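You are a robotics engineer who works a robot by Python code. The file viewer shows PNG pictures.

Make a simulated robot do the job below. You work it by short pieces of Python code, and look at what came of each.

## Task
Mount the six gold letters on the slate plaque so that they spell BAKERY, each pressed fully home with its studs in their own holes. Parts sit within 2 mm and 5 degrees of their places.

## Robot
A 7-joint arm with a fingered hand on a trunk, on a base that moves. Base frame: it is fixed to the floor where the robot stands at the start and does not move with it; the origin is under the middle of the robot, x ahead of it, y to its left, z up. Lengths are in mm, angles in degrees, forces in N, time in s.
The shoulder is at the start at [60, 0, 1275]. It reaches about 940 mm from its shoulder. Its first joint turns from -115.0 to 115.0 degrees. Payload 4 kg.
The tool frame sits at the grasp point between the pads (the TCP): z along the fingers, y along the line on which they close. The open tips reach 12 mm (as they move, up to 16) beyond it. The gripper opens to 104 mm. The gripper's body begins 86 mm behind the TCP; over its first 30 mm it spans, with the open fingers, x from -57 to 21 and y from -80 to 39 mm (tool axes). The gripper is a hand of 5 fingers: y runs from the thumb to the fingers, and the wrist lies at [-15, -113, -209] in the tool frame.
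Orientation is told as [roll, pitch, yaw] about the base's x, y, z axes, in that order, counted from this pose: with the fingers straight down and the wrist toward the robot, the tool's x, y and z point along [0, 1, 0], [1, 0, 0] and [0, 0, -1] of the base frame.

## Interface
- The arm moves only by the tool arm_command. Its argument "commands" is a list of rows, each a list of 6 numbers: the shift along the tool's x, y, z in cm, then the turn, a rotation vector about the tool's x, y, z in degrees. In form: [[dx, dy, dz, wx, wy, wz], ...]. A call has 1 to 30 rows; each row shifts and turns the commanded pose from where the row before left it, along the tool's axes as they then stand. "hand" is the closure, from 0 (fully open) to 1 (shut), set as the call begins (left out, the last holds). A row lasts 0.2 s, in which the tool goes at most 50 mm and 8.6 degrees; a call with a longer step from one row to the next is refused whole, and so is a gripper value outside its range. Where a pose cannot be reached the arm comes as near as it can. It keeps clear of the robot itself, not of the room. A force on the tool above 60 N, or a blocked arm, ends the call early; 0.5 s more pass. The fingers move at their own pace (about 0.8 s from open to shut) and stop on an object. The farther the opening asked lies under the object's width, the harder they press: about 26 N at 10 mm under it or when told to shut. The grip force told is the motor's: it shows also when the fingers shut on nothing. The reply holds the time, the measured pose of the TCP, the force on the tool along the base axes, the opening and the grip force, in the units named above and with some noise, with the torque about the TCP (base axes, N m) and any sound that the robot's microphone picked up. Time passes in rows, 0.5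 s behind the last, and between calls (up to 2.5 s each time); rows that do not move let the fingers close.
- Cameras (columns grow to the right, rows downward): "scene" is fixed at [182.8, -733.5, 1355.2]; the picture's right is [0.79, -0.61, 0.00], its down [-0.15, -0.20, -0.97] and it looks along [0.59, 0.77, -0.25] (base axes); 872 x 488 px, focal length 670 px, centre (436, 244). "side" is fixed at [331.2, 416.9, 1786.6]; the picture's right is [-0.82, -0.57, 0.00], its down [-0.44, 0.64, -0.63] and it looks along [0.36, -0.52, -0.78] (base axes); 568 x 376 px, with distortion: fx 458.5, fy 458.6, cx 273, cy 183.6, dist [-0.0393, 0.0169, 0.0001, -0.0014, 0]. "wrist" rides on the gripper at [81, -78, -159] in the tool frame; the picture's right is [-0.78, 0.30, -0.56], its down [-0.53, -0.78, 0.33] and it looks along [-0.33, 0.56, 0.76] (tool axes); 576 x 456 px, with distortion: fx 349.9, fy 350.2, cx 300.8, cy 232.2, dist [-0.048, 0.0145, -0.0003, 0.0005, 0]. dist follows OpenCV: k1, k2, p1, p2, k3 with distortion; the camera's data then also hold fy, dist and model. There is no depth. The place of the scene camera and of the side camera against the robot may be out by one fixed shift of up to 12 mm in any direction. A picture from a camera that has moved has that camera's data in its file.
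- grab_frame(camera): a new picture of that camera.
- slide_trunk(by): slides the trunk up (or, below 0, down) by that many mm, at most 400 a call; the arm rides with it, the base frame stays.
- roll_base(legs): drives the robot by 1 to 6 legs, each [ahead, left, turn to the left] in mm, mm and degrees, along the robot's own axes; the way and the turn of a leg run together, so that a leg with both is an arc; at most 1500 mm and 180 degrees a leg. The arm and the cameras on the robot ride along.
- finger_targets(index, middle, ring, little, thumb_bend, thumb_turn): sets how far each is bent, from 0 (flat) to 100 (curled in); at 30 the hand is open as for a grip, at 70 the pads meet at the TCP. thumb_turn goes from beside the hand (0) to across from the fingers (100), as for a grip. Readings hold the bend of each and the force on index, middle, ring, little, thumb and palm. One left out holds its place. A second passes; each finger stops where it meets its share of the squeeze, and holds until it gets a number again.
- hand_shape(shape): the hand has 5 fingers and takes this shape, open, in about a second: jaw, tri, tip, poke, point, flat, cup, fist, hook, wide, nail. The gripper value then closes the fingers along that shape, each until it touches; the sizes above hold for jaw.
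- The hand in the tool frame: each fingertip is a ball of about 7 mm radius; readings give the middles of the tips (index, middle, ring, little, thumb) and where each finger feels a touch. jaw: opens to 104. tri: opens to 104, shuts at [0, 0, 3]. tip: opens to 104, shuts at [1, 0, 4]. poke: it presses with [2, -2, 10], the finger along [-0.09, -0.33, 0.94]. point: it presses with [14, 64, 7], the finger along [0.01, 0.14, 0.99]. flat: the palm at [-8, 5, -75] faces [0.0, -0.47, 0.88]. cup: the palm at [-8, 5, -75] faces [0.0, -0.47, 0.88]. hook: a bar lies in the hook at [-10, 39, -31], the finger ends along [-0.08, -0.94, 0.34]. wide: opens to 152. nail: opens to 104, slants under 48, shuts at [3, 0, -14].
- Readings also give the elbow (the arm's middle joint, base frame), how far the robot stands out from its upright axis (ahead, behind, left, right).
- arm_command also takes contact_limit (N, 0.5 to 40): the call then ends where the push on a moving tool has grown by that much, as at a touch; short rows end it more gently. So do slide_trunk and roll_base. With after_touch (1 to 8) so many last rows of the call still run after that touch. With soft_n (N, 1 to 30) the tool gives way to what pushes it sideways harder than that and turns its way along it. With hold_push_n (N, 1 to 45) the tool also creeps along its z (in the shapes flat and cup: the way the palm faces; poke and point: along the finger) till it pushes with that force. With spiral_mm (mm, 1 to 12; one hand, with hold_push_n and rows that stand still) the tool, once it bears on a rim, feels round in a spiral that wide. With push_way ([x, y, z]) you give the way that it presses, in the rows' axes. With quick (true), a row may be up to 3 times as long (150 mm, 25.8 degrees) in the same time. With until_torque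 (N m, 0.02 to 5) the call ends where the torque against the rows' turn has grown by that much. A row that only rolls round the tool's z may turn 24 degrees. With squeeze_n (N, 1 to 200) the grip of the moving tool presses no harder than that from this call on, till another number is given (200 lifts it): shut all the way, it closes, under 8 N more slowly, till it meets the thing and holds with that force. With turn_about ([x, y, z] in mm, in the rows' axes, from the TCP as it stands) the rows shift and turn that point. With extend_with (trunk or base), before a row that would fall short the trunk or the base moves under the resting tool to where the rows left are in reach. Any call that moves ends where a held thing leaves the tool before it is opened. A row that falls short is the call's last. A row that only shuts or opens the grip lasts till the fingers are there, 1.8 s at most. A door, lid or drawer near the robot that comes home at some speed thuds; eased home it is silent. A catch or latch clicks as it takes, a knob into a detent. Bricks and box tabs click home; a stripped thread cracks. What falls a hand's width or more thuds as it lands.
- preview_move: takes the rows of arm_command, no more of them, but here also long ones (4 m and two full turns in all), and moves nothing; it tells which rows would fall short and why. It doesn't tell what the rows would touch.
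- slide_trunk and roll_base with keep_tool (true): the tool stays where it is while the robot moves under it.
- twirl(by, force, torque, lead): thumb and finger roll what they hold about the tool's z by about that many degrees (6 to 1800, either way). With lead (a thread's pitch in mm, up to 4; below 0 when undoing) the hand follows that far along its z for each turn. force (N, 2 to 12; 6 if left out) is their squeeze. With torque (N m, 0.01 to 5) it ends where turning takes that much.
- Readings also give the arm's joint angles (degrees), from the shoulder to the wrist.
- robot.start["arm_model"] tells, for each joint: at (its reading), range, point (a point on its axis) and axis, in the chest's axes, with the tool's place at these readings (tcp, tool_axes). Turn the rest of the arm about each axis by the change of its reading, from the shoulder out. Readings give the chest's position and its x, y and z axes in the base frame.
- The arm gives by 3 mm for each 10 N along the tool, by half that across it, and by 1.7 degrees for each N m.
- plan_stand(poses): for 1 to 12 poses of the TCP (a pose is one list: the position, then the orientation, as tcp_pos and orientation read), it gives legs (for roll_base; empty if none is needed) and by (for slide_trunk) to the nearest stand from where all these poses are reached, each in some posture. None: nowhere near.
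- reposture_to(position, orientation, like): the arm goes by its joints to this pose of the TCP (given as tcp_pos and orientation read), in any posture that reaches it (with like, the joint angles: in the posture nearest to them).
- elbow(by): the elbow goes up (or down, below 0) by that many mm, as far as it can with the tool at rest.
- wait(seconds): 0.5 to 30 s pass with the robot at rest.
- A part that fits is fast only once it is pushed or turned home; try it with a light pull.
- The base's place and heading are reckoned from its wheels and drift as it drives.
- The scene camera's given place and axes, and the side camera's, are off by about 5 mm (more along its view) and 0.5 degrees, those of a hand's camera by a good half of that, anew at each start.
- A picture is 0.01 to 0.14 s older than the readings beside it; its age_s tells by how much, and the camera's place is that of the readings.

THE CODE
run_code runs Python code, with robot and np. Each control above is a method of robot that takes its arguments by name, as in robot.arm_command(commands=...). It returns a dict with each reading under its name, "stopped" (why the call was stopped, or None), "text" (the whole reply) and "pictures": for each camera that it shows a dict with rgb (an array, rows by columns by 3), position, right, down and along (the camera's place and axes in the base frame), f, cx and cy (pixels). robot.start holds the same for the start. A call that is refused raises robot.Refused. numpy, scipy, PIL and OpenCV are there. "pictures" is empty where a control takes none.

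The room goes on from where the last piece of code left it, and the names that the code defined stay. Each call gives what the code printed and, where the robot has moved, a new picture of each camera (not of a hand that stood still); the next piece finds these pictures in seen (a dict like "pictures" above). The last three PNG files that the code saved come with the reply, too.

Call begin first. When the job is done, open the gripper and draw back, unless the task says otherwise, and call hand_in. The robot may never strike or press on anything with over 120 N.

Request:
begin()

```text
The code runs in /workdir/runs/start0.
t: 0.0
tcp_pos: [357.3, -288.7, 1223.4]
orientation: [0.1, 0.0, 0.1]
ft_force: [-0.2, -1.2, -0.6]
wrist_torque: [0.0, 0.01, -0.01]
width: 103.7
gripper_force: 0.1
shape: jaw
bend: [30.0, 30.0, 30.0, 30.0, 30.0, 97.0]
finger forces: [0.0, 0.0, 0.0, 0.0, 0.0, 0.1]
fingertips: [[6.0, 58.5, 2.6], [-11.6, 58.9, 4.1], [-28.0, 58.6, -0.5], [-42.3, 56.8, -19.5], [-0.1, -59.0, 0.9]]
joint angles: [70.0, 10.0, 12.3, 112.4, 42.6, 45.2, -85.8]
elbow: [82.0, -54.7, 1620.9]
trunk travel left (down, up): [-855.0, 135.0]
robot x, y, heading: [-0.5, 0.6, -0.1]
stands out: [434.0, 276.0, 276.0, 353.0]
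chest position: [-0.0, -0.5, 1275.3]
chest axes: [[1.0, 0.0, -0.0005], [0.0, 1.0, 0.0002], [0.0005, -0.0002, 1.0]]
at 0 s; pictures: scene, wrist, side
```

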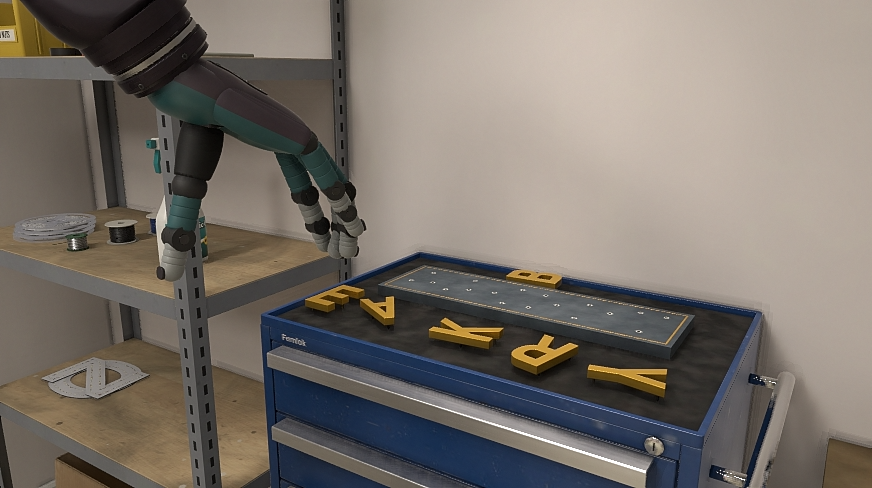

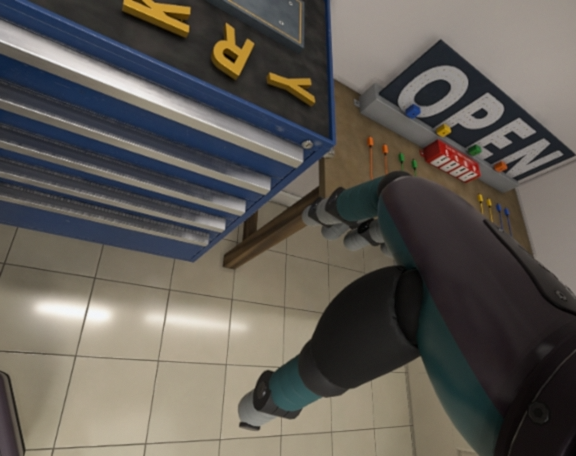

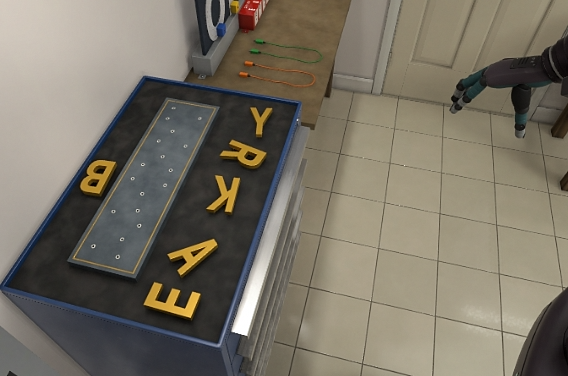

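```python
import numpy as np, cv2
from PIL import Image
s=robot.start
for k,v in s.items():
    if k not in('pictures','text'): print(k,v)
for c,p in s['pictures'].items():
    print(c,{k:(v if k!='rgb' else v.shape) for k,v in p.items()})
im=s['pictures']['scene']['rgb']
Image.fromarray(im[230:430,270:730]).resize((1840,800),Image.BICUBIC).save('a.png')
im=s['pictures']['side']['rgb']
Image.fromarray(im[60:350,0:320]).resize((1280,1160),Image.BICUBIC).save('b.png')
```

```text
stopped None
t 0.0
tcp_pos [357.3, -288.7, 1223.4]
orientation [0.1, 0.0, 0.1]
ft_force [-0.2, -1.2, -0.6]
wrist_torque [0.0, 0.01, -0.01]
width 103.7
gripper_force 0.1
shape jaw
bend [30.0, 30.0, 30.0, 30.0, 30.0, 97.0]
finger forces [0.0, 0.0, 0.0, 0.0, 0.0, 0.1]
fingertips [[6.0, 58.5, 2.6], [-11.6, 58.9, 4.1], [-28.0, 58.6, -0.5], [-42.3, 56.8, -19.5], [-0.1, -59.0, 0.9]]
joint angles [70.0, 10.0, 12.3, 112.4, 42.6, 45.2, -85.8]
elbow [82.0, -54.7, 1620.9]
trunk travel left (down, up) [-855.0, 135.0]
robot x, y, heading [-0.5, 0.6, -0.1]
stands out [434.0, 276.0, 276.0, 353.0]
chest position [-0.0, -0.5, 1275.3]
chest axes [[1.0, 0.0, -0.0005], [0.0, 1.0, 0.0002], [0.0005, -0.0002, 1.0]]
arm_model {'at': [70.05, 9.96, 12.25, 112.39, 42.63, 45.2, -85.79], 'range': [[-112.0, 112.0], [-18.0, 155.0], [-147.0, 147.0], [2.0, 152.0], [-164.0, 164.0], [-115.0, 115.0], [-172.0, 172.0]], 'point': [[59.4, 0.2, -99.9], [59.3, 0.2, 0.1], [65.4, -16.8, 103.6], [79.8, -56.6, 344.9], [132.0, -135.9, 285.4], [242.9, -304.3, 159.0], [285.0, -304.3, 103.1]], 'axis': [[0.0005, -0.0002, -1.0], [0.94, 0.3413, 0.0004], [0.0585, -0.1624, 0.985], [0.8472, 0.53, 0.0371], [0.4659, -0.7077, -0.5311], [0.7962, 0.0735, 0.6006], [0.6022, -0.0001, -0.7983]], 'slides': [False, False, False, False, False, False, False], 'tcp':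 [356.4, -289.3, -50.1], 'tool_axes': [[0.0, 1.0, -0.0001], [1.0, 0.0, 0.0005], [0.0005, -0.0001, -1.0]]}
scene {'position': array([ 182.8, -733.5, 1355.2]), 'right': array([ 0.7932, -0.6089,  0.    ]), 'down': array([-0.1538, -0.2004, -0.9676]), 'along': array([ 0.5892,  0.7675, -0.2526]), 'f': 670.4, 'cx': 436.0, 'cy': 244.0, 'age_s': 0.061, 'rgb': (488, 872, 3)}
wrist {'position': array([ 278.9, -208.2, 1382.9]), 'right': array([ 0.2965, -0.7758,  0.5569]), 'down': array([-0.7771, -0.5349, -0.3315]), 'along': array([ 0.5552, -0.3345, -0.7615]), 'f': 349.9, 'cx': 300.8, 'cy': 232.2, 'fy': 350.2, 'dist': array([-0.048 ,  0.0145, -0.0003,  0.0005,  0.    ]), 'model': 'radial', 'age_s': 0.024, 'rgb': (456, 576, 3)}
side {'position': array([ 331.2,  416.9, 1786.6]), 'right': array([-0.8215, -0.5702,  0.    ]), 'down': array([-0.4428,  0.6379, -0.63  ]), 'along': array([ 0.3593, -0.5176, -0.7766]), 'f': 458.5, 'cx': 273.0, 'cy': 183.6, 'fy': 458.6, 'dist': array([-0.0393,  0.0169,  0.0001, -0.0014,  0.    ]), 'model': 'radial', 'age_s': 0.118, 'rgb': (376, 568, 3)}
at 0 s; pictures: a.png, b.png
```

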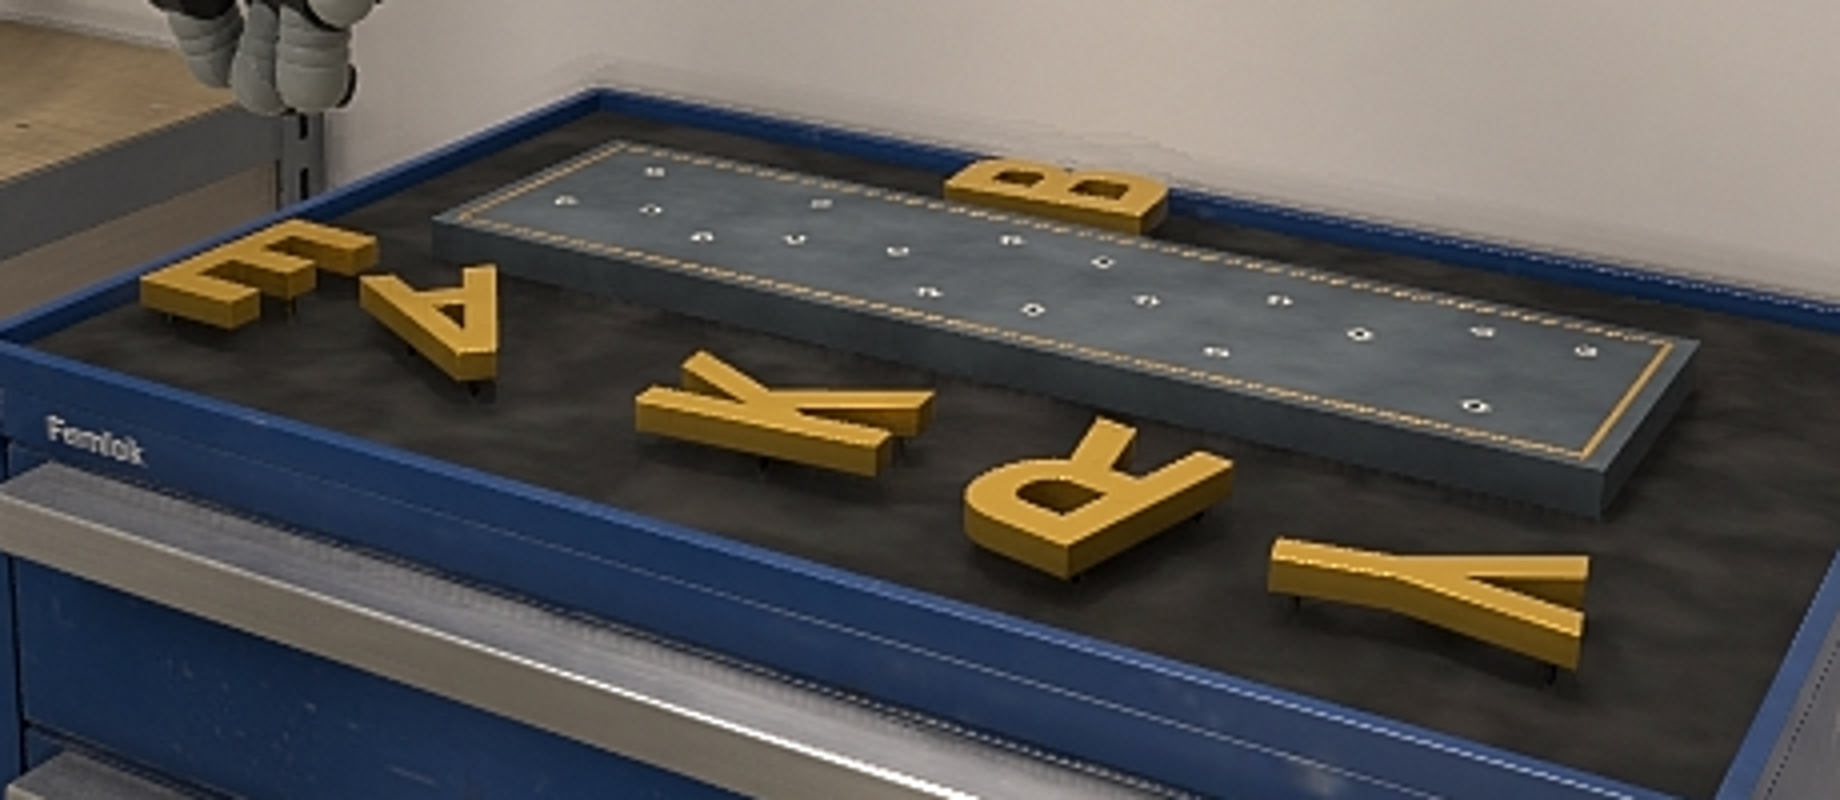

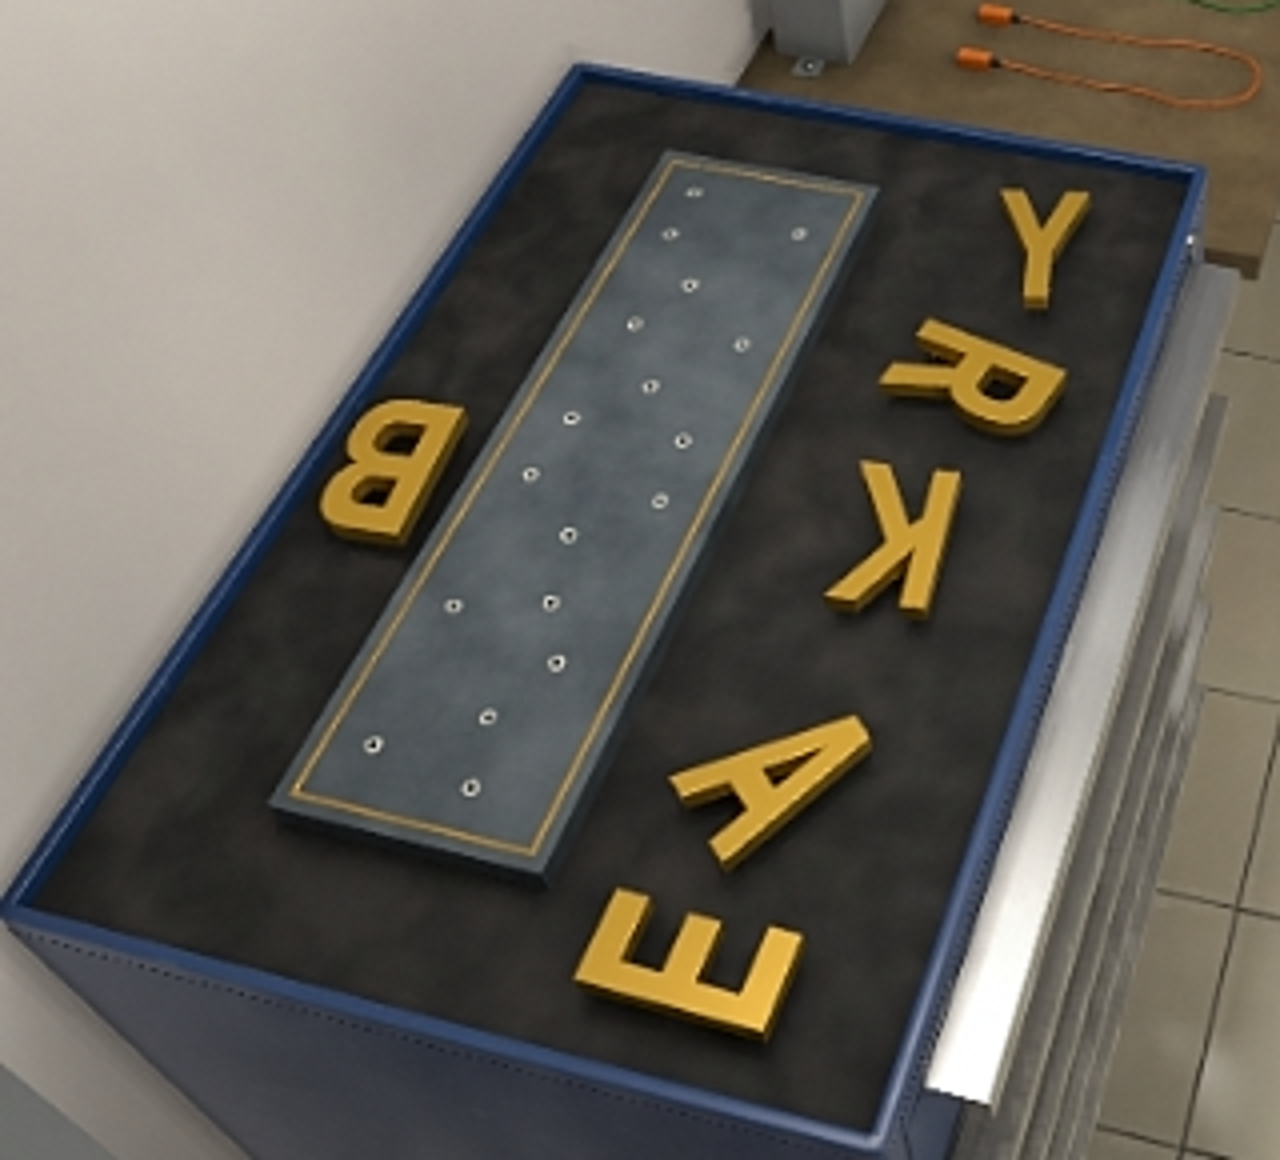

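```python
from scipy.spatial.transform import Rotation as Rot
from scipy.optimize import least_squares
np.set_printoptions(precision=2,suppress=True,linewidth=160)
def camK(p):
    return np.array([[p['f'],0,p['cx']],[0,p.get('fy',p['f']),p['cy']],[0,0,1.]]), np.array(p.get('dist',np.zeros(5)),float)
def camR(p):
    M=np.array([p['right'],p['down'],p['along']],float)
    U,_,Vt=np.linalg.svd(M); return U@Vt
def rays(p,uv):
    K,d=camK(p); uv=np.array(uv,float).reshape(-1,1,2)
    n=cv2.undistortPointsIter(uv,K,d,None,None,(cv2.TERM_CRITERIA_COUNT|cv2.TERM_CRITERIA_EPS,30,1e-9)).reshape(-1,2)
    v=np.c_[n,np.ones(len(n))]@camR(p)
    return v/np.linalg.norm(v,axis=1)[:,None]
def proj(p,X):
    K,d=camK(p); X=np.array(X,float).reshape(-1,3)
    c=(X-p['position'])@camR(p).T
    x=c[:,0]/c[:,2]; y=c[:,1]/c[:,2]; r2=x*x+y*y
    k=1+d[0]*r2+d[1]*r2**2+d[4]*r2**3
    xd=x*k+2*d[2]*x*y+d[3]*(r2+2*x*x); yd=y*k+d[2]*(r2+2*y*y)+2*d[3]*x*y
    return np.c_[K[0,0]*xd+K[0,2],K[1,1]*yd+K[1,2]]
def onz(p,uv,z):
    v=rays(p,uv); t=(z-p['position'][2])/v[:,2]
    return p['position']+v*t[:,None]
def tri(obs):
    A=np.zeros((3,3)); b=np.zeros(3)
    for p,uv in obs:
        v=rays(p,uv)[0]; M=np.eye(3)-np.outer(v,v); A+=M; b+=M@p['position']
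    X=np.linalg.solve(A,b)
    return X,[np.linalg.norm(np.cross(rays(p,uv)[0],X-p['position'])) for p,uv in obs]
S0=s['pictures']
sa=lambda u,v:((u+.5)/4-.5+270,(v+.5)/4-.5+230)
sb=lambda u,v:((u+.5)/4-.5,(v+.5)/4-.5+60)
pairs={'pl_fl':((432,218),(545,872)),'pl_bl':((615,140),(270,803)),'pl_br':((1700,341),(667,151)),'pl_fr':((1603,472),(880,187)),
'h1':((1585,350),(695,191)),'h2':((1482,331),(670,233)),'h3':((1476,405),(799,233)),'h18':((566,201),(471,787)),'h17':((654,171),(373,744)),'h16':((651,209),(488,716)),
'cab_fl':((-40,335),(880,1145)),'cab_bl':((598,88),(2,910)),'Ytip':((1272,558),(1047,297)),'Ecorner':((141,277),(768,1035)),'Rc':((1068,545),(1066,372)),'Bc':((1143,212),(467,407))}
for k,(a,b) in pairs.items():
    print(k,*tri([(S0['scene'],sa(*a)),(S0['side'],sb(*b))]))
```

```text
pl_fl [787.61 226.15 985.99] [np.float64(1.6110146823031581), np.float64(1.611014682303243)]
pl_bl [927.56 278.18 985.15] [np.float64(0.8220048202604168), np.float64(0.822004820260141)]
pl_br [1103.75 -198.23  984.22] [np.float64(0.8822676827844878), np.float64(0.8822676827843144)]
pl_fr [ 962.94 -249.93  984.61] [np.float64(1.6736321754759986), np.float64(1.673632175476228)]
h1 [1058.99 -177.69  985.34] [np.float64(1.773702272349525), np.float64(1.7737022723492963)]
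h2 [1045.88 -139.79  984.63] [np.float64(1.436380592589004), np.float64(1.4363805925891027)]
h3 [ 977.94 -186.52  984.98] [np.float64(1.2754695242369534), np.float64(1.275469524236717)]
h18 [852.16 213.78 984.8 ] [np.float64(0.9992766687118911), np.float64(0.999276668711864)]
h17 [911.31 225.29 985.3 ] [np.float64(0.7351160734876792), np.float64(0.7351160734877756)]
h16 [875.16 179.84 985.4 ] [np.float64(0.5974870069360092), np.float64(0.5974870069360421)]
cab_fl [572.08 235.68 978.2 ] [np.float64(0.30381302271678834), np.float64(0.30381302271663746)]
cab_bl [997.85 390.64 974.42] [np.float64(2.2957753712260622), np.float64(2.2957753712263793)]
Ytip [ 813.95 -228.9   986.55] [np.float64(0.8309024565324431), np.float64(0.8309024565327311)]
Ecorner [645.08 226.83 988.18] [np.float64(2.810785770075171), np.float64(2.8107857700752237)]
Rc [ 767.85 -183.92  987.28] [np.float64(0.5475875288510658), np.float64(0.5475875288509862)]
Bc [1041.7    37.94  987.44] [np.float64(0.7544907656719833), np.float64(0.7544907656718813)]
at 0 s; pictures: none, as the robot has not moved
```

```python
PO=np.array([(787.6+927.6+1103.75+962.9)/4,(226.15+278.2-198.2-249.9)/4])
ang=np.radians(20.2)
PV=np.array([np.cos(ang),np.sin(ang)]); PU=np.array([np.sin(ang),-np.cos(ang)])
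def P2W(u,v,z): 
    xy=PO+u*PU+v*PV; return np.array([xy[0],xy[1],z])
def W2P(X):
    X=np.array(X,float); d=X[...,:2]-PO
    return np.stack([d@PU,d@PV],-1)
def ortho(p,z,ur=(-380,380),vr=(-300,200),sc=2.0,interp=cv2.INTER_CUBIC):
    us=np.arange(ur[0],ur[1],1/sc); vs=np.arange(vr[1],vr[0],-1/sc)
    U,V=np.meshgrid(us,vs)
    X=np.c_[PO[0]+U.ravel()*PU[0]+V.ravel()*PV[0],PO[1]+U.ravel()*PU[1]+V.ravel()*PV[1],np.full(U.size,z)]
    uv=proj(p,X).astype(np.float32)
    c=(X-p['position'])@camR(p).T
    bad=(c[:,2]<=0)|(np.hypot(c[:,0],c[:,1])>1.5*c[:,2])
    uv[bad]=-10
    return cv2.remap(p['rgb'],uv[:,0].reshape(U.shape),uv[:,1].reshape(U.shape),interp)
def grid(im,ur,vr,sc,step=50):
    im=im.copy()
    for u in range(int(np.ceil(ur[0]/step))*step,int(ur[1]),step):
        x=int(round((u-ur[0])*sc)); cv2.line(im,(x,0),(x,8),(255,255,0),1); cv2.putText(im,str(u),(x+2,20),0,0.4,(255,255,0),1)
        for v in range(int(np.ceil(vr[0]/step))*step,int(vr[1]),step):
            y=int(round((vr[1]-v)*sc)); cv2.drawMarker(im,(x,y),(0,255,255),cv2.MARKER_CROSS,5,1)
    for v in range(int(np.ceil(vr[0]/step))*step,int(vr[1]),step):
        y=int(round((vr[1]-v)*sc)); cv2.putText(im,str(v),(2,y),0,0.4,(255,255,0),1)
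    return im
Image.fromarray(grid(ortho(S0['side'],986),(-380,380),(-300,200),2)).save('a.png')
Image.fromarray(grid(ortho(S0['scene'],986),(-380,380),(-300,200),2)).save('b.png')
print(PO)
```

```text
[945.46  14.06]
at 0 s; pictures: a.png, b.png
```

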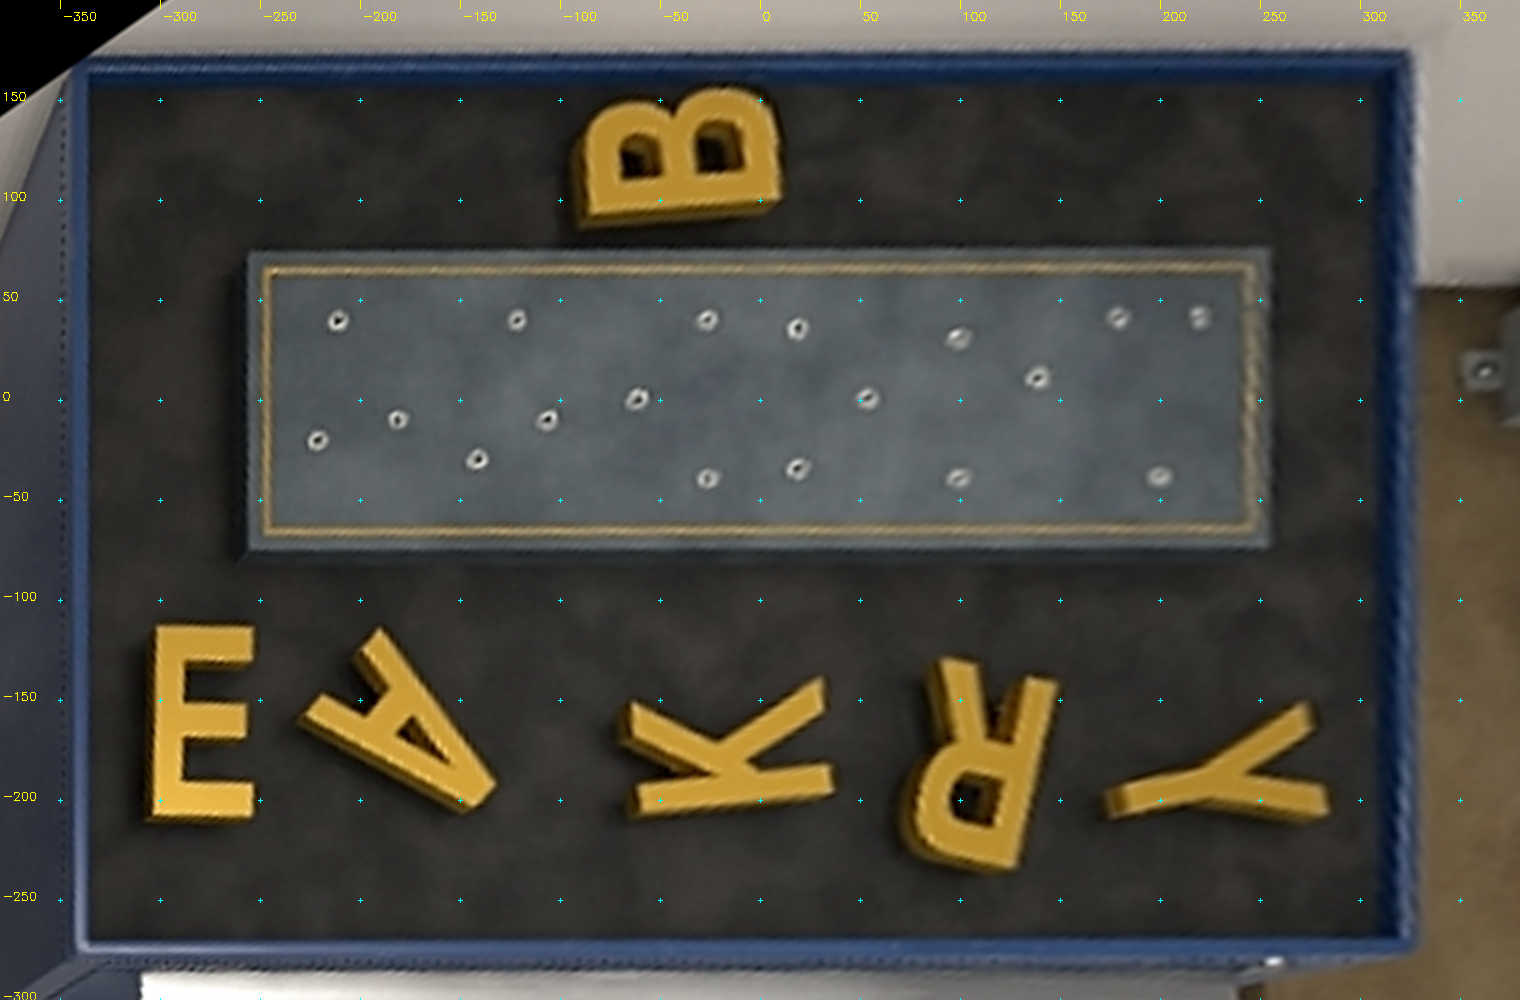

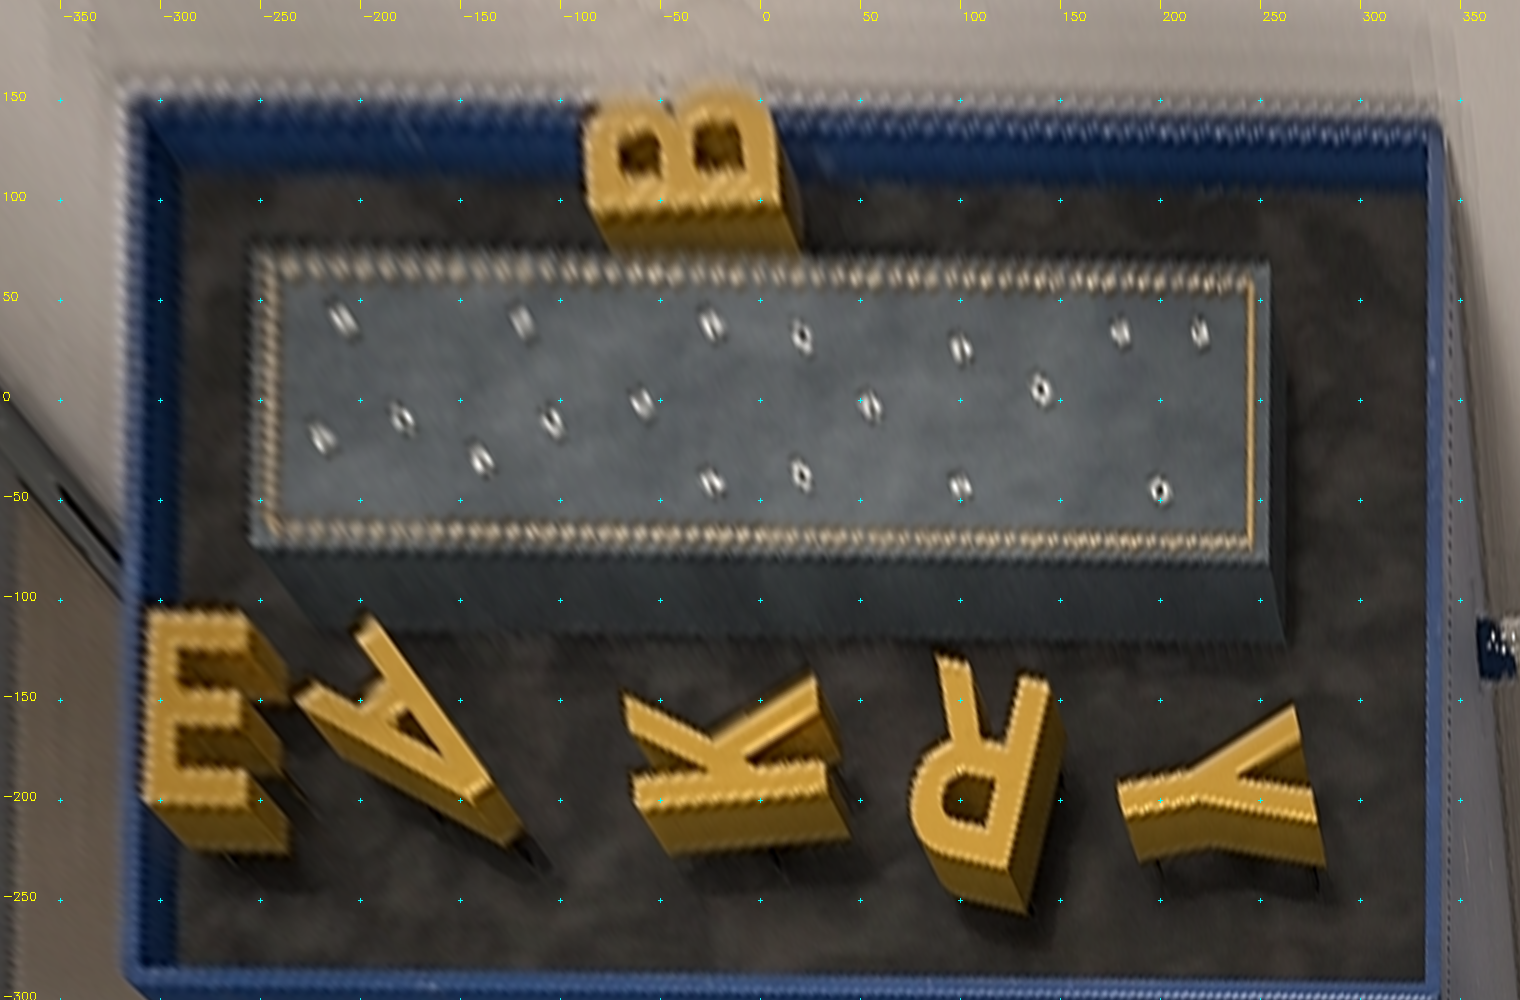

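```python
AM=s['arm_model']
R0=np.array([[0,1,0],[1,0,0],[0,0,-1.]]).T
def ori2R(o): return Rot.from_euler('xyz',o,degrees=True).as_matrix()@R0
def R2ori(R): return Rot.from_matrix(R@R0.T).as_euler('xyz',degrees=True)
AX=np.array(AM['axis']); AX/=np.linalg.norm(AX,axis=1)[:,None]; PT=np.array(AM['point']); Q0=np.array(AM['at']); QR=np.array(AM['range'])
def fk(q,full=False):
    R=np.eye(3); t=np.zeros(3); pts=[]; axs=[]
    for i in range(7):
        pts.append(R@PT[i]+t); axs.append(R@AX[i])
        Ri=Rot.from_rotvec(AX[i]*np.radians(q[i]-Q0[i])).as_matrix()
        t=R@(PT[i]-Ri@PT[i])+t; R=R@Ri
    p=R@np.array(AM['tcp'])+t; Rt=R@np.array(AM['tool_axes']).T
    return (p,Rt,np.array(pts),np.array(axs)) if full else (p,Rt)
print(fk(Q0,True))
print(np.linalg.norm(PT[3]-PT[1]),np.linalg.norm(PT[5]-PT[3]),np.linalg.norm(np.array(AM['tcp'])-PT[5]))
Image.fromarray(S0['scene']['rgb']).resize((1744,976),Image.BICUBIC).save('a.png')
Image.fromarray(S0['side']['rgb']).resize((1704,1128),Image.BICUBIC).save('b.png')
Image.fromarray(S0['wrist']['rgb']).resize((1440,1140),Image.BICUBIC).save('c.png')
```

```text
(array([ 356.4, -289.3,  -50.1]), array([[ 0.,  1.,  0.],
       [ 1.,  0., -0.],
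       [-0.,  0., -1.]]), array([[  59.4,    0.2,  -99.9],
       [  59.3,    0.2,    0.1],
       [  65.4,  -16.8,  103.6],
       [  79.8,  -56.6,  344.9],
       [ 132. , -135.9,  285.4],
       [ 242.9, -304.3,  159. ],
       [ 285. , -304.3,  103.1]]), array([[ 0.  , -0.  , -1.  ],
       [ 0.94,  0.34,  0.  ],
       [ 0.06, -0.16,  0.98],
       [ 0.85,  0.53,  0.04],
       [ 0.47, -0.71, -0.53],
       [ 0.8 ,  0.07,  0.6 ],
       [ 0.6 , -0.  , -0.8 ]]))
350.0478967227199 350.02244213764357 238.39056189371254
at 0 s; pictures: a.png, b.png, c.png
```

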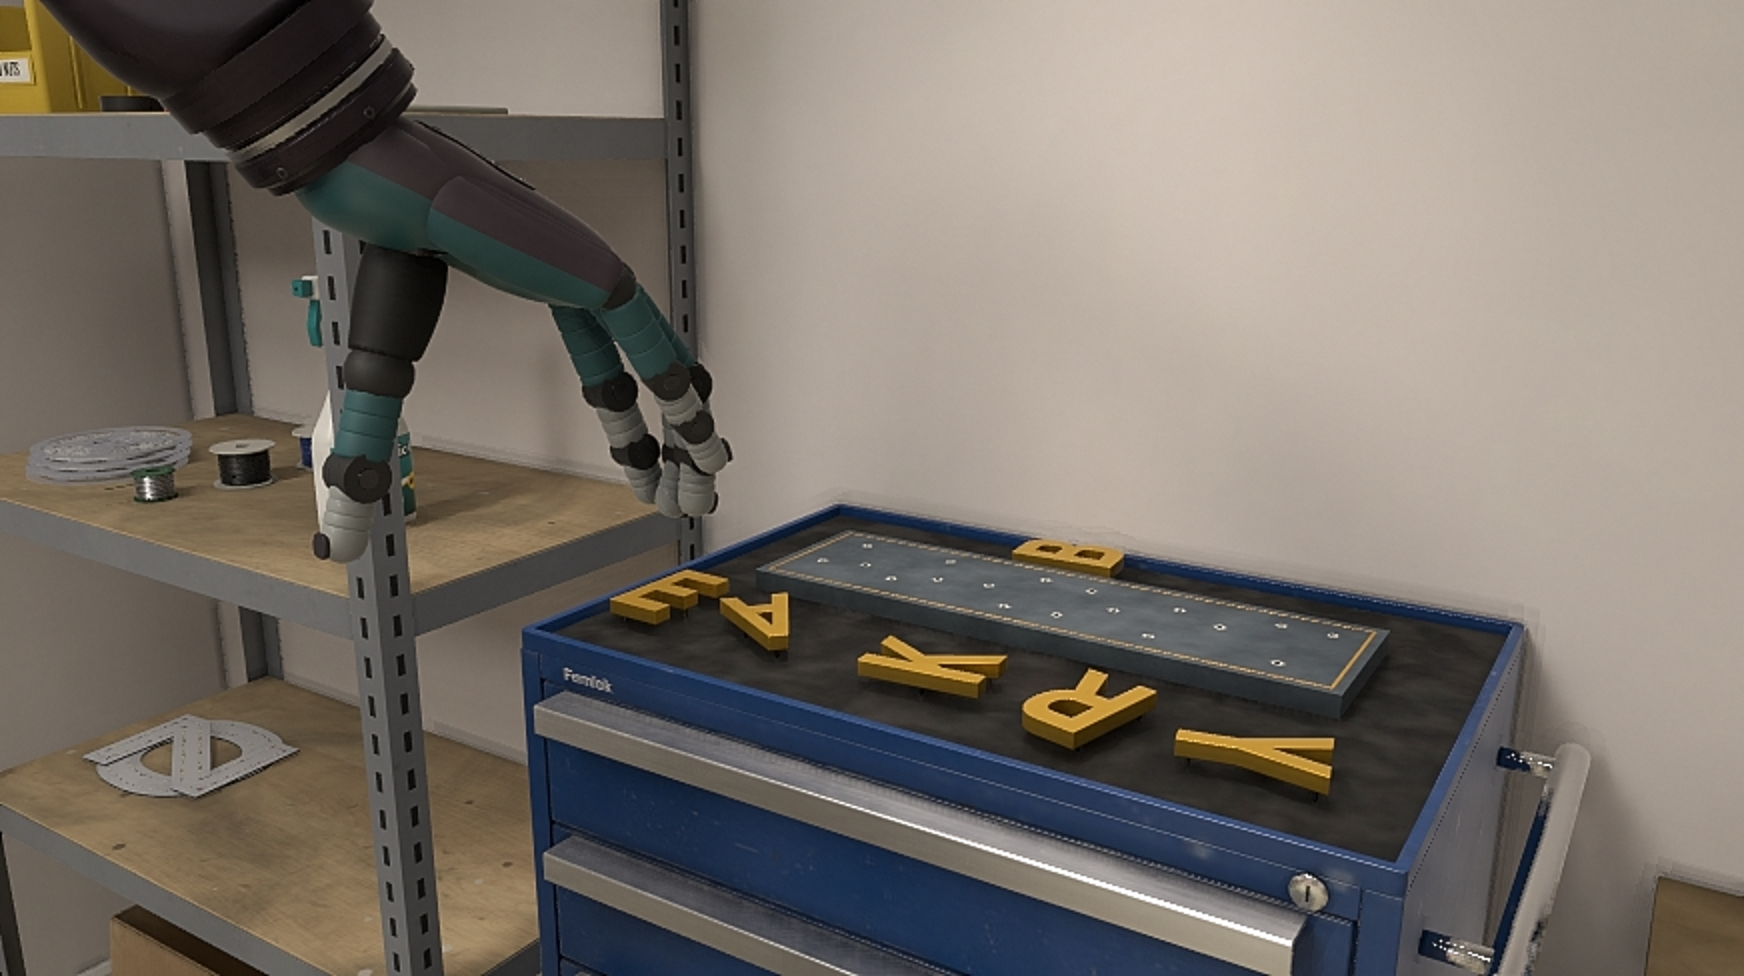

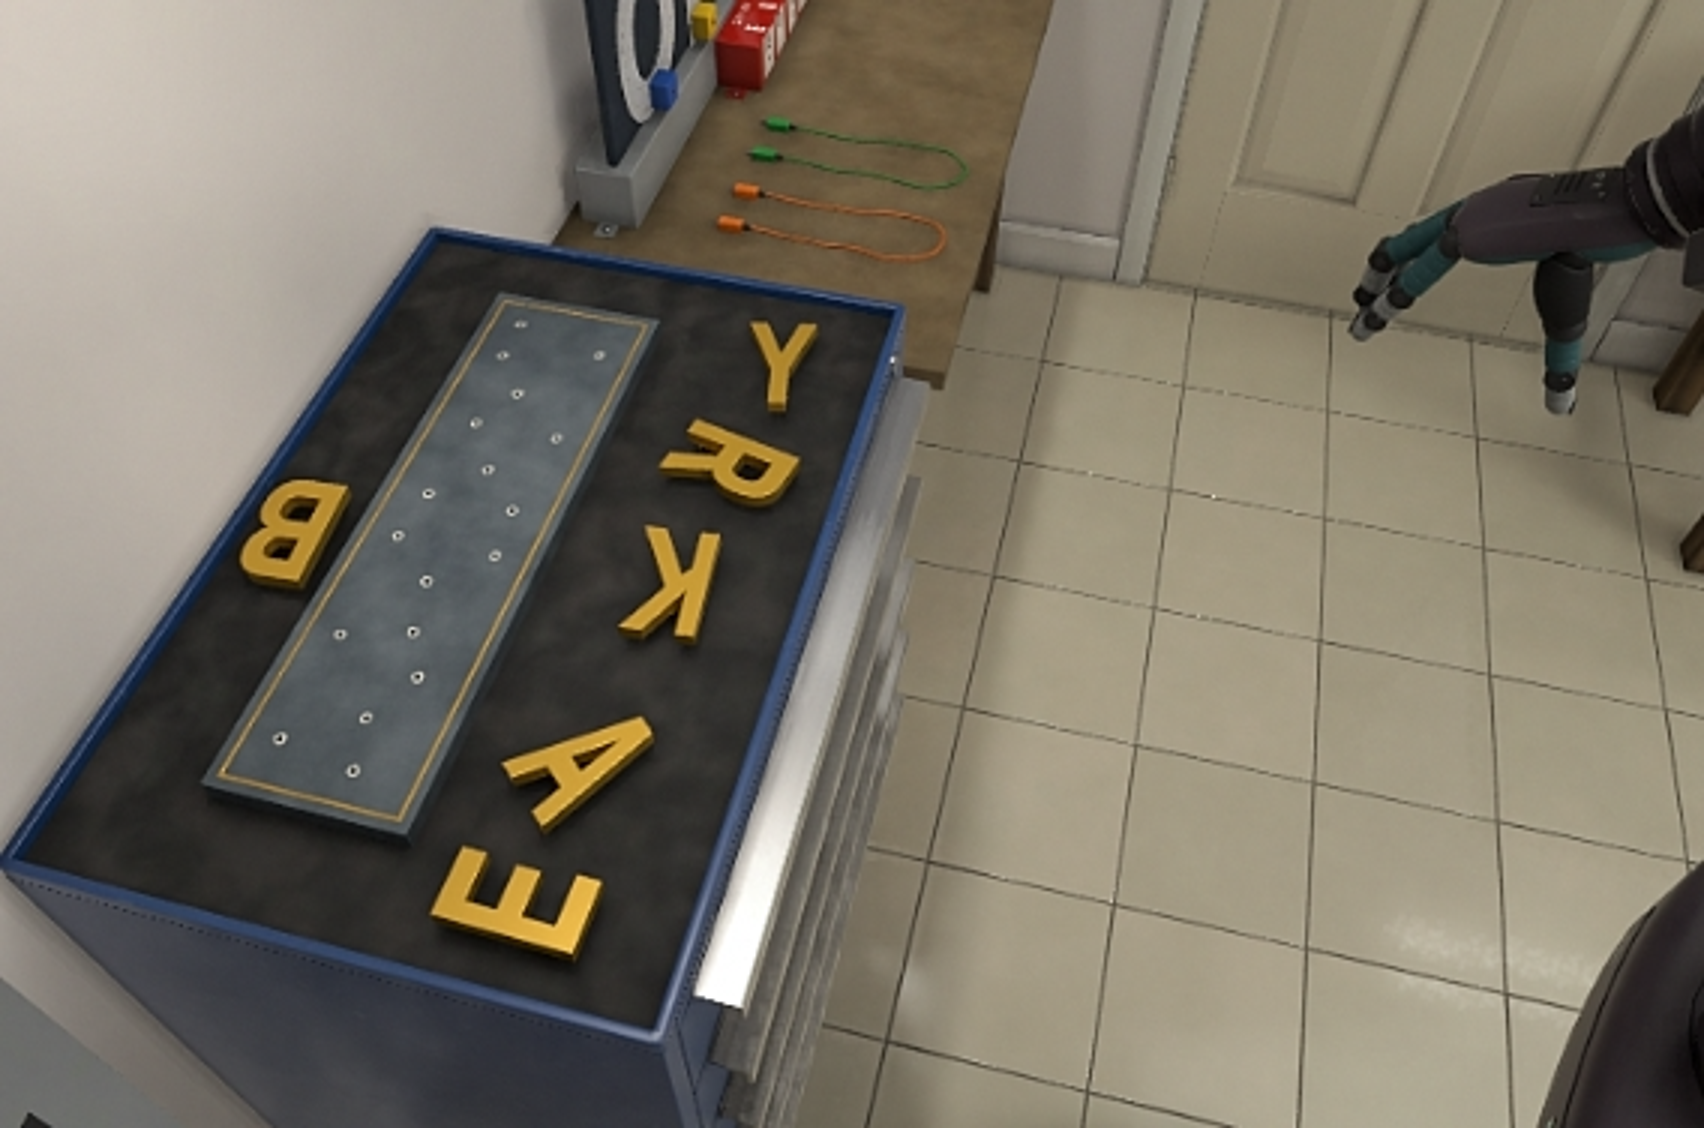

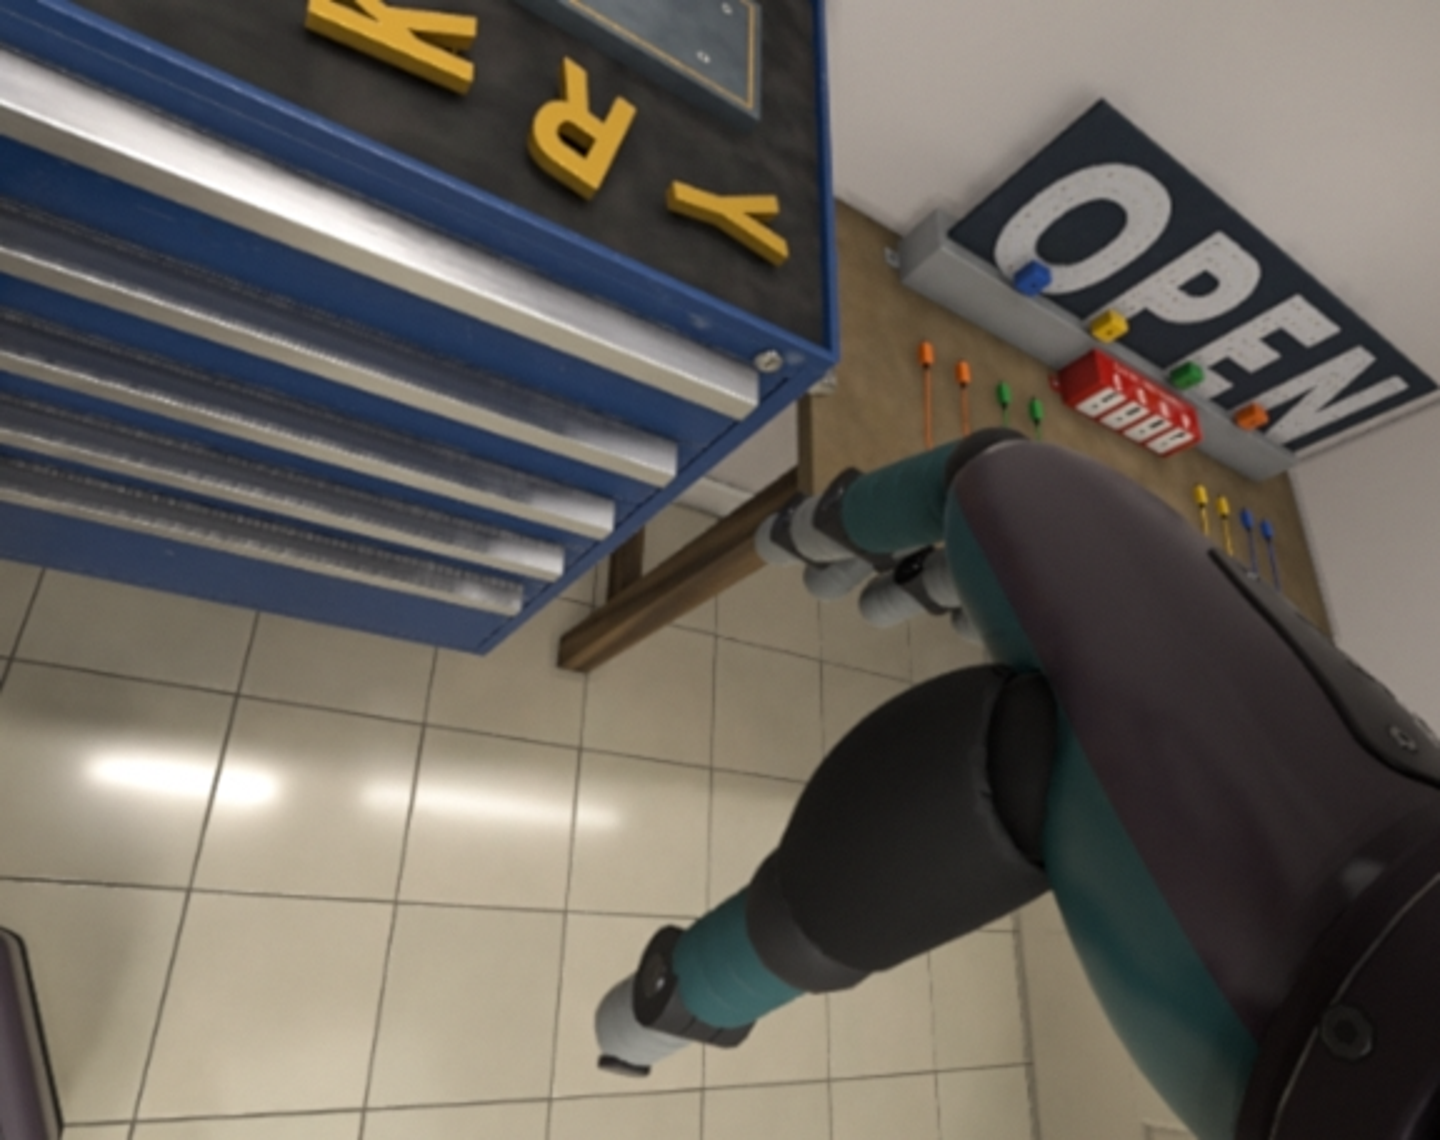

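```python
# wooden table features
X,e=tri([(S0['side'],(745/3,191/3)),(S0['wrist'],(963/2.5,374/2.5))]); print('orange plug',X,e,W2P(X))
X,e=tri([(S0['side'],(605/3,230/3)),(S0['wrist'],(892/2.5,257/2.5))]); print('screw',X,e,W2P(X))
zt=X[2]-2
print('table back edge',W2P(onz(S0['side'],[(555/3,243/3),(578/3,207/3)],zt)),W2P(onz(S0['scene'],[(1657/2,877/2),(1743/2,897/2)],zt)),W2P(onz(S0['wrist'],[(838/2.5,197/2.5),(900/2.5,235/2.5)],zt)))
for nm,a,b in [('cab_br',(1523/2,626/2),(433/3,230/3)),('cab_fr',(1403/2,872/2),(903/3,310/3)),('cab_fl',(524/2,632/2),(660/3,1037/3)),('cab_bl',(838/2,506/2),(2/3,858/3)),('handle r',(1298/2,940/2),(930/3,385/3)),('handle l',(535/2,705/2),(742/3,1005/3)),('plq bottom',(1340/2,718/2),(655/3,333/3))]:
    X,e=tri([(S0['scene'],a),(S0['side'],b)]); print(nm,X,np.array(e),W2P(X))
# shelf: rear right post at wall -> intersect with v=170
def onv(p,uv,v):
    r=rays(p,uv)[0]; o=p['position']; t=(v-W2P(o)[1])/(r[:2]@PV); X=o+t*r; return W2P(X),X[2]
for v in (150,175):
    print(onv(S0['scene'],(690/2,515/2),v),onv(S0['scene'],(690/2,120/2),v))
print(W2P([0,0,0]))
```

```text
orange plug [1179.54 -650.08  781.01] [np.float64(6.527528481948769), np.float64(6.527528481949188)] [704.12  -9.64]
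screw [1270.08 -500.15  779.65] [np.float64(6.134828968669348), np.float64(6.134828968669122)] [594.67 127.1 ]
table back edge [[569.45 179.6 ]
 [639.64 178.11]] [[456.91 183.54]
 [515.72 185.81]] [[502.39 173.89]
 [605.79 170.27]]
cab_br [1231.8  -239.91  970.17] [0.42 0.42] [337.23 181.03]
cab_fr [ 803.54 -394.78  972.63] [0.08 0.08] [ 334.69 -274.37]
cab_fl [574.04 233.68 973.5 ] [1.16 1.16] [-334.36 -272.75]
cab_bl [998.16 389.14 972.82] [0.48 0.48] [-333.81  178.97]
handle r [ 754.83 -364.96  933.55] [1.94 1.94] [ 289.89 -309.78]
handle l [556.32 179.28 934.33] [1.51 1.51] [-289.43 -308.16]
plq bottom [ 967.92 -248.41  966.25] [2.36 2.36] [254.09 -69.56]
(array([-515.4,  150. ]), np.float64(942.6036674116452)) (array([-496.36,  150.  ]), np.float64(1373.3114350119984))
(array([-536.61,  175.  ]), np.float64(933.4257671271117)) (array([-517.15,  175.  ]), np.float64(1373.714310489604))
[-313.27 -892.17]
at 0 s; pictures: none, as the robot has not moved
```

```python
HEAD=20.2
def Rz(a): return Rot.from_euler('z',a,degrees=True).as_matrix()
def toolR(yawP,tx=0,ty=0):
    return Rz(HEAD+yawP)@R0@Rot.from_rotvec([tx,ty,0],degrees=True).as_matrix()
def ik(p,R,q0,it=60,wq=None):
    q=np.array(q0,float)
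    for i in range(it):
        pp,RR,pts,axs=fk(q,True)
        e=np.r_[(p-pp)/300,Rot.from_matrix(R@RR.T).as_rotvec()]
        if np.linalg.norm(e)<1e-4: break
        J=np.r_[np.cross(axs,pp-pts).T/300,axs.T]
        free=np.ones(7)
        for k in range(2):
            Jw=J*free
            dq=np.degrees(Jw.T@np.linalg.solve(Jw@Jw.T+1e-3*np.eye(6),e))
            hit=((q+dq>QR[:,1]-3)&(dq>0))|((q+dq<QR[:,0]+3)&(dq<0))
            if not hit.any(): break
            free[hit]=0
        m=np.abs(dq).max()
        if m>25: dq*=25/m
        q=np.clip(q+dq,QR[:,0]+3,QR[:,1]-3)
    return q,np.linalg.norm(e),pts
import time
t0=time.time()
for vb,zc in [(-650,1275),(-650,1400),(-650,1150)]:
    C=P2W(0,vb,zc); Rc=Rz(HEAD)
    print('stand',vb,zc)
    for nm,(u,v) in dict(pB=(-200,0),pK=(-40,0),pY=(200,0),E=(-280,-160),K=(-20,-180),R=(110,-180),Y=(230,-185),B=(-40,120)).items():
        p=Rc.T@(P2W(u,v,985)-C); out=[]
        for sg in (-1,1):
            q=Q0.copy(); last=None
            q,e,_=ik(p,Rc.T@toolR(0),q)
            for yw in range(0,181,15):
                q,e,_=ik(p,Rc.T@toolR(sg*yw),q,30)
                if e>2e-3: break
                last=sg*yw
            out.append(last)
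        print(nm,out,end='; ')
    print()
print(time.time()-t0)
```

```text
stand -650 1275
pB [-105, 135]; pK [-150, 135]; pY [-150, 90]; E [-150, 180]; K [-180, 180]; R [-180, 180]; Y [-180, 180]; B [-75, 60]; 
stand -650 1400
pB [-90, 105]; pK [-120, 120]; pY [-120, 75]; E [-180, 180]; K [-180, 180]; R [-180, 180]; Y [-180, 165]; B [-60, 45]; 
stand -650 1150
pB [-105, 135]; pK [-135, 135]; pY [-135, 90]; E [-150, 180]; K [-180, 180]; R [-180, 180]; Y [-180, 165]; B [-75, 60]; 
1.2233741283416748
at 0 s; pictures: none, as the robot has not moved
```

```python
def show(r,keys=('stopped','t','tcp_pos','orientation','ft_force','wrist_torque','width','gripper_force')):
    print({k:r.get(k) for k in keys})
r=robot.roll_base(legs=[[0,0,20.2],[0,-313,0],[247,0,0]])
print(r['text'])
```

```text
t: 5.0
tcp_pos: [767.4, -355.3, 1224.6]
orientation: [0.0, 0.1, 20.0]
ft_force: [0.7, 0.0, -0.9]
wrist_torque: [0.02, 0.01, -0.03]
width: 103.7
gripper_force: 0.0
shape: jaw
bend: [30.0, 30.0, 30.0, 30.0, 30.0, 97.0]
finger forces: [0.1, 0.0, 0.1, 0.1, 0.1, 0.0]
fingertips: [[6.0, 58.5, 2.6], [-11.6, 58.9, 4.1], [-28.0, 58.6, -0.5], [-42.3, 56.8, -19.5], [-0.1, -59.0, 0.9]]
joint angles: [70.0, 10.0, 12.2, 112.3, 42.5, 45.2, -85.7]
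elbow: [428.2, -230.1, 1619.7]
trunk travel left (down, up): [-855.0, 135.0]
robot x, y, heading: [329.3, -204.9, 20.3]
stands out: [434.0, 276.0, 276.0, 354.0]
chest position: [332.6, -205.3, 1275.6]
chest axes: [[0.9391, 0.3436, -0.0008], [-0.3436, 0.9391, 0.0002], [0.0008, 0.0001, 1.0]]
at 5 s; pictures: scene, wrist, side
```

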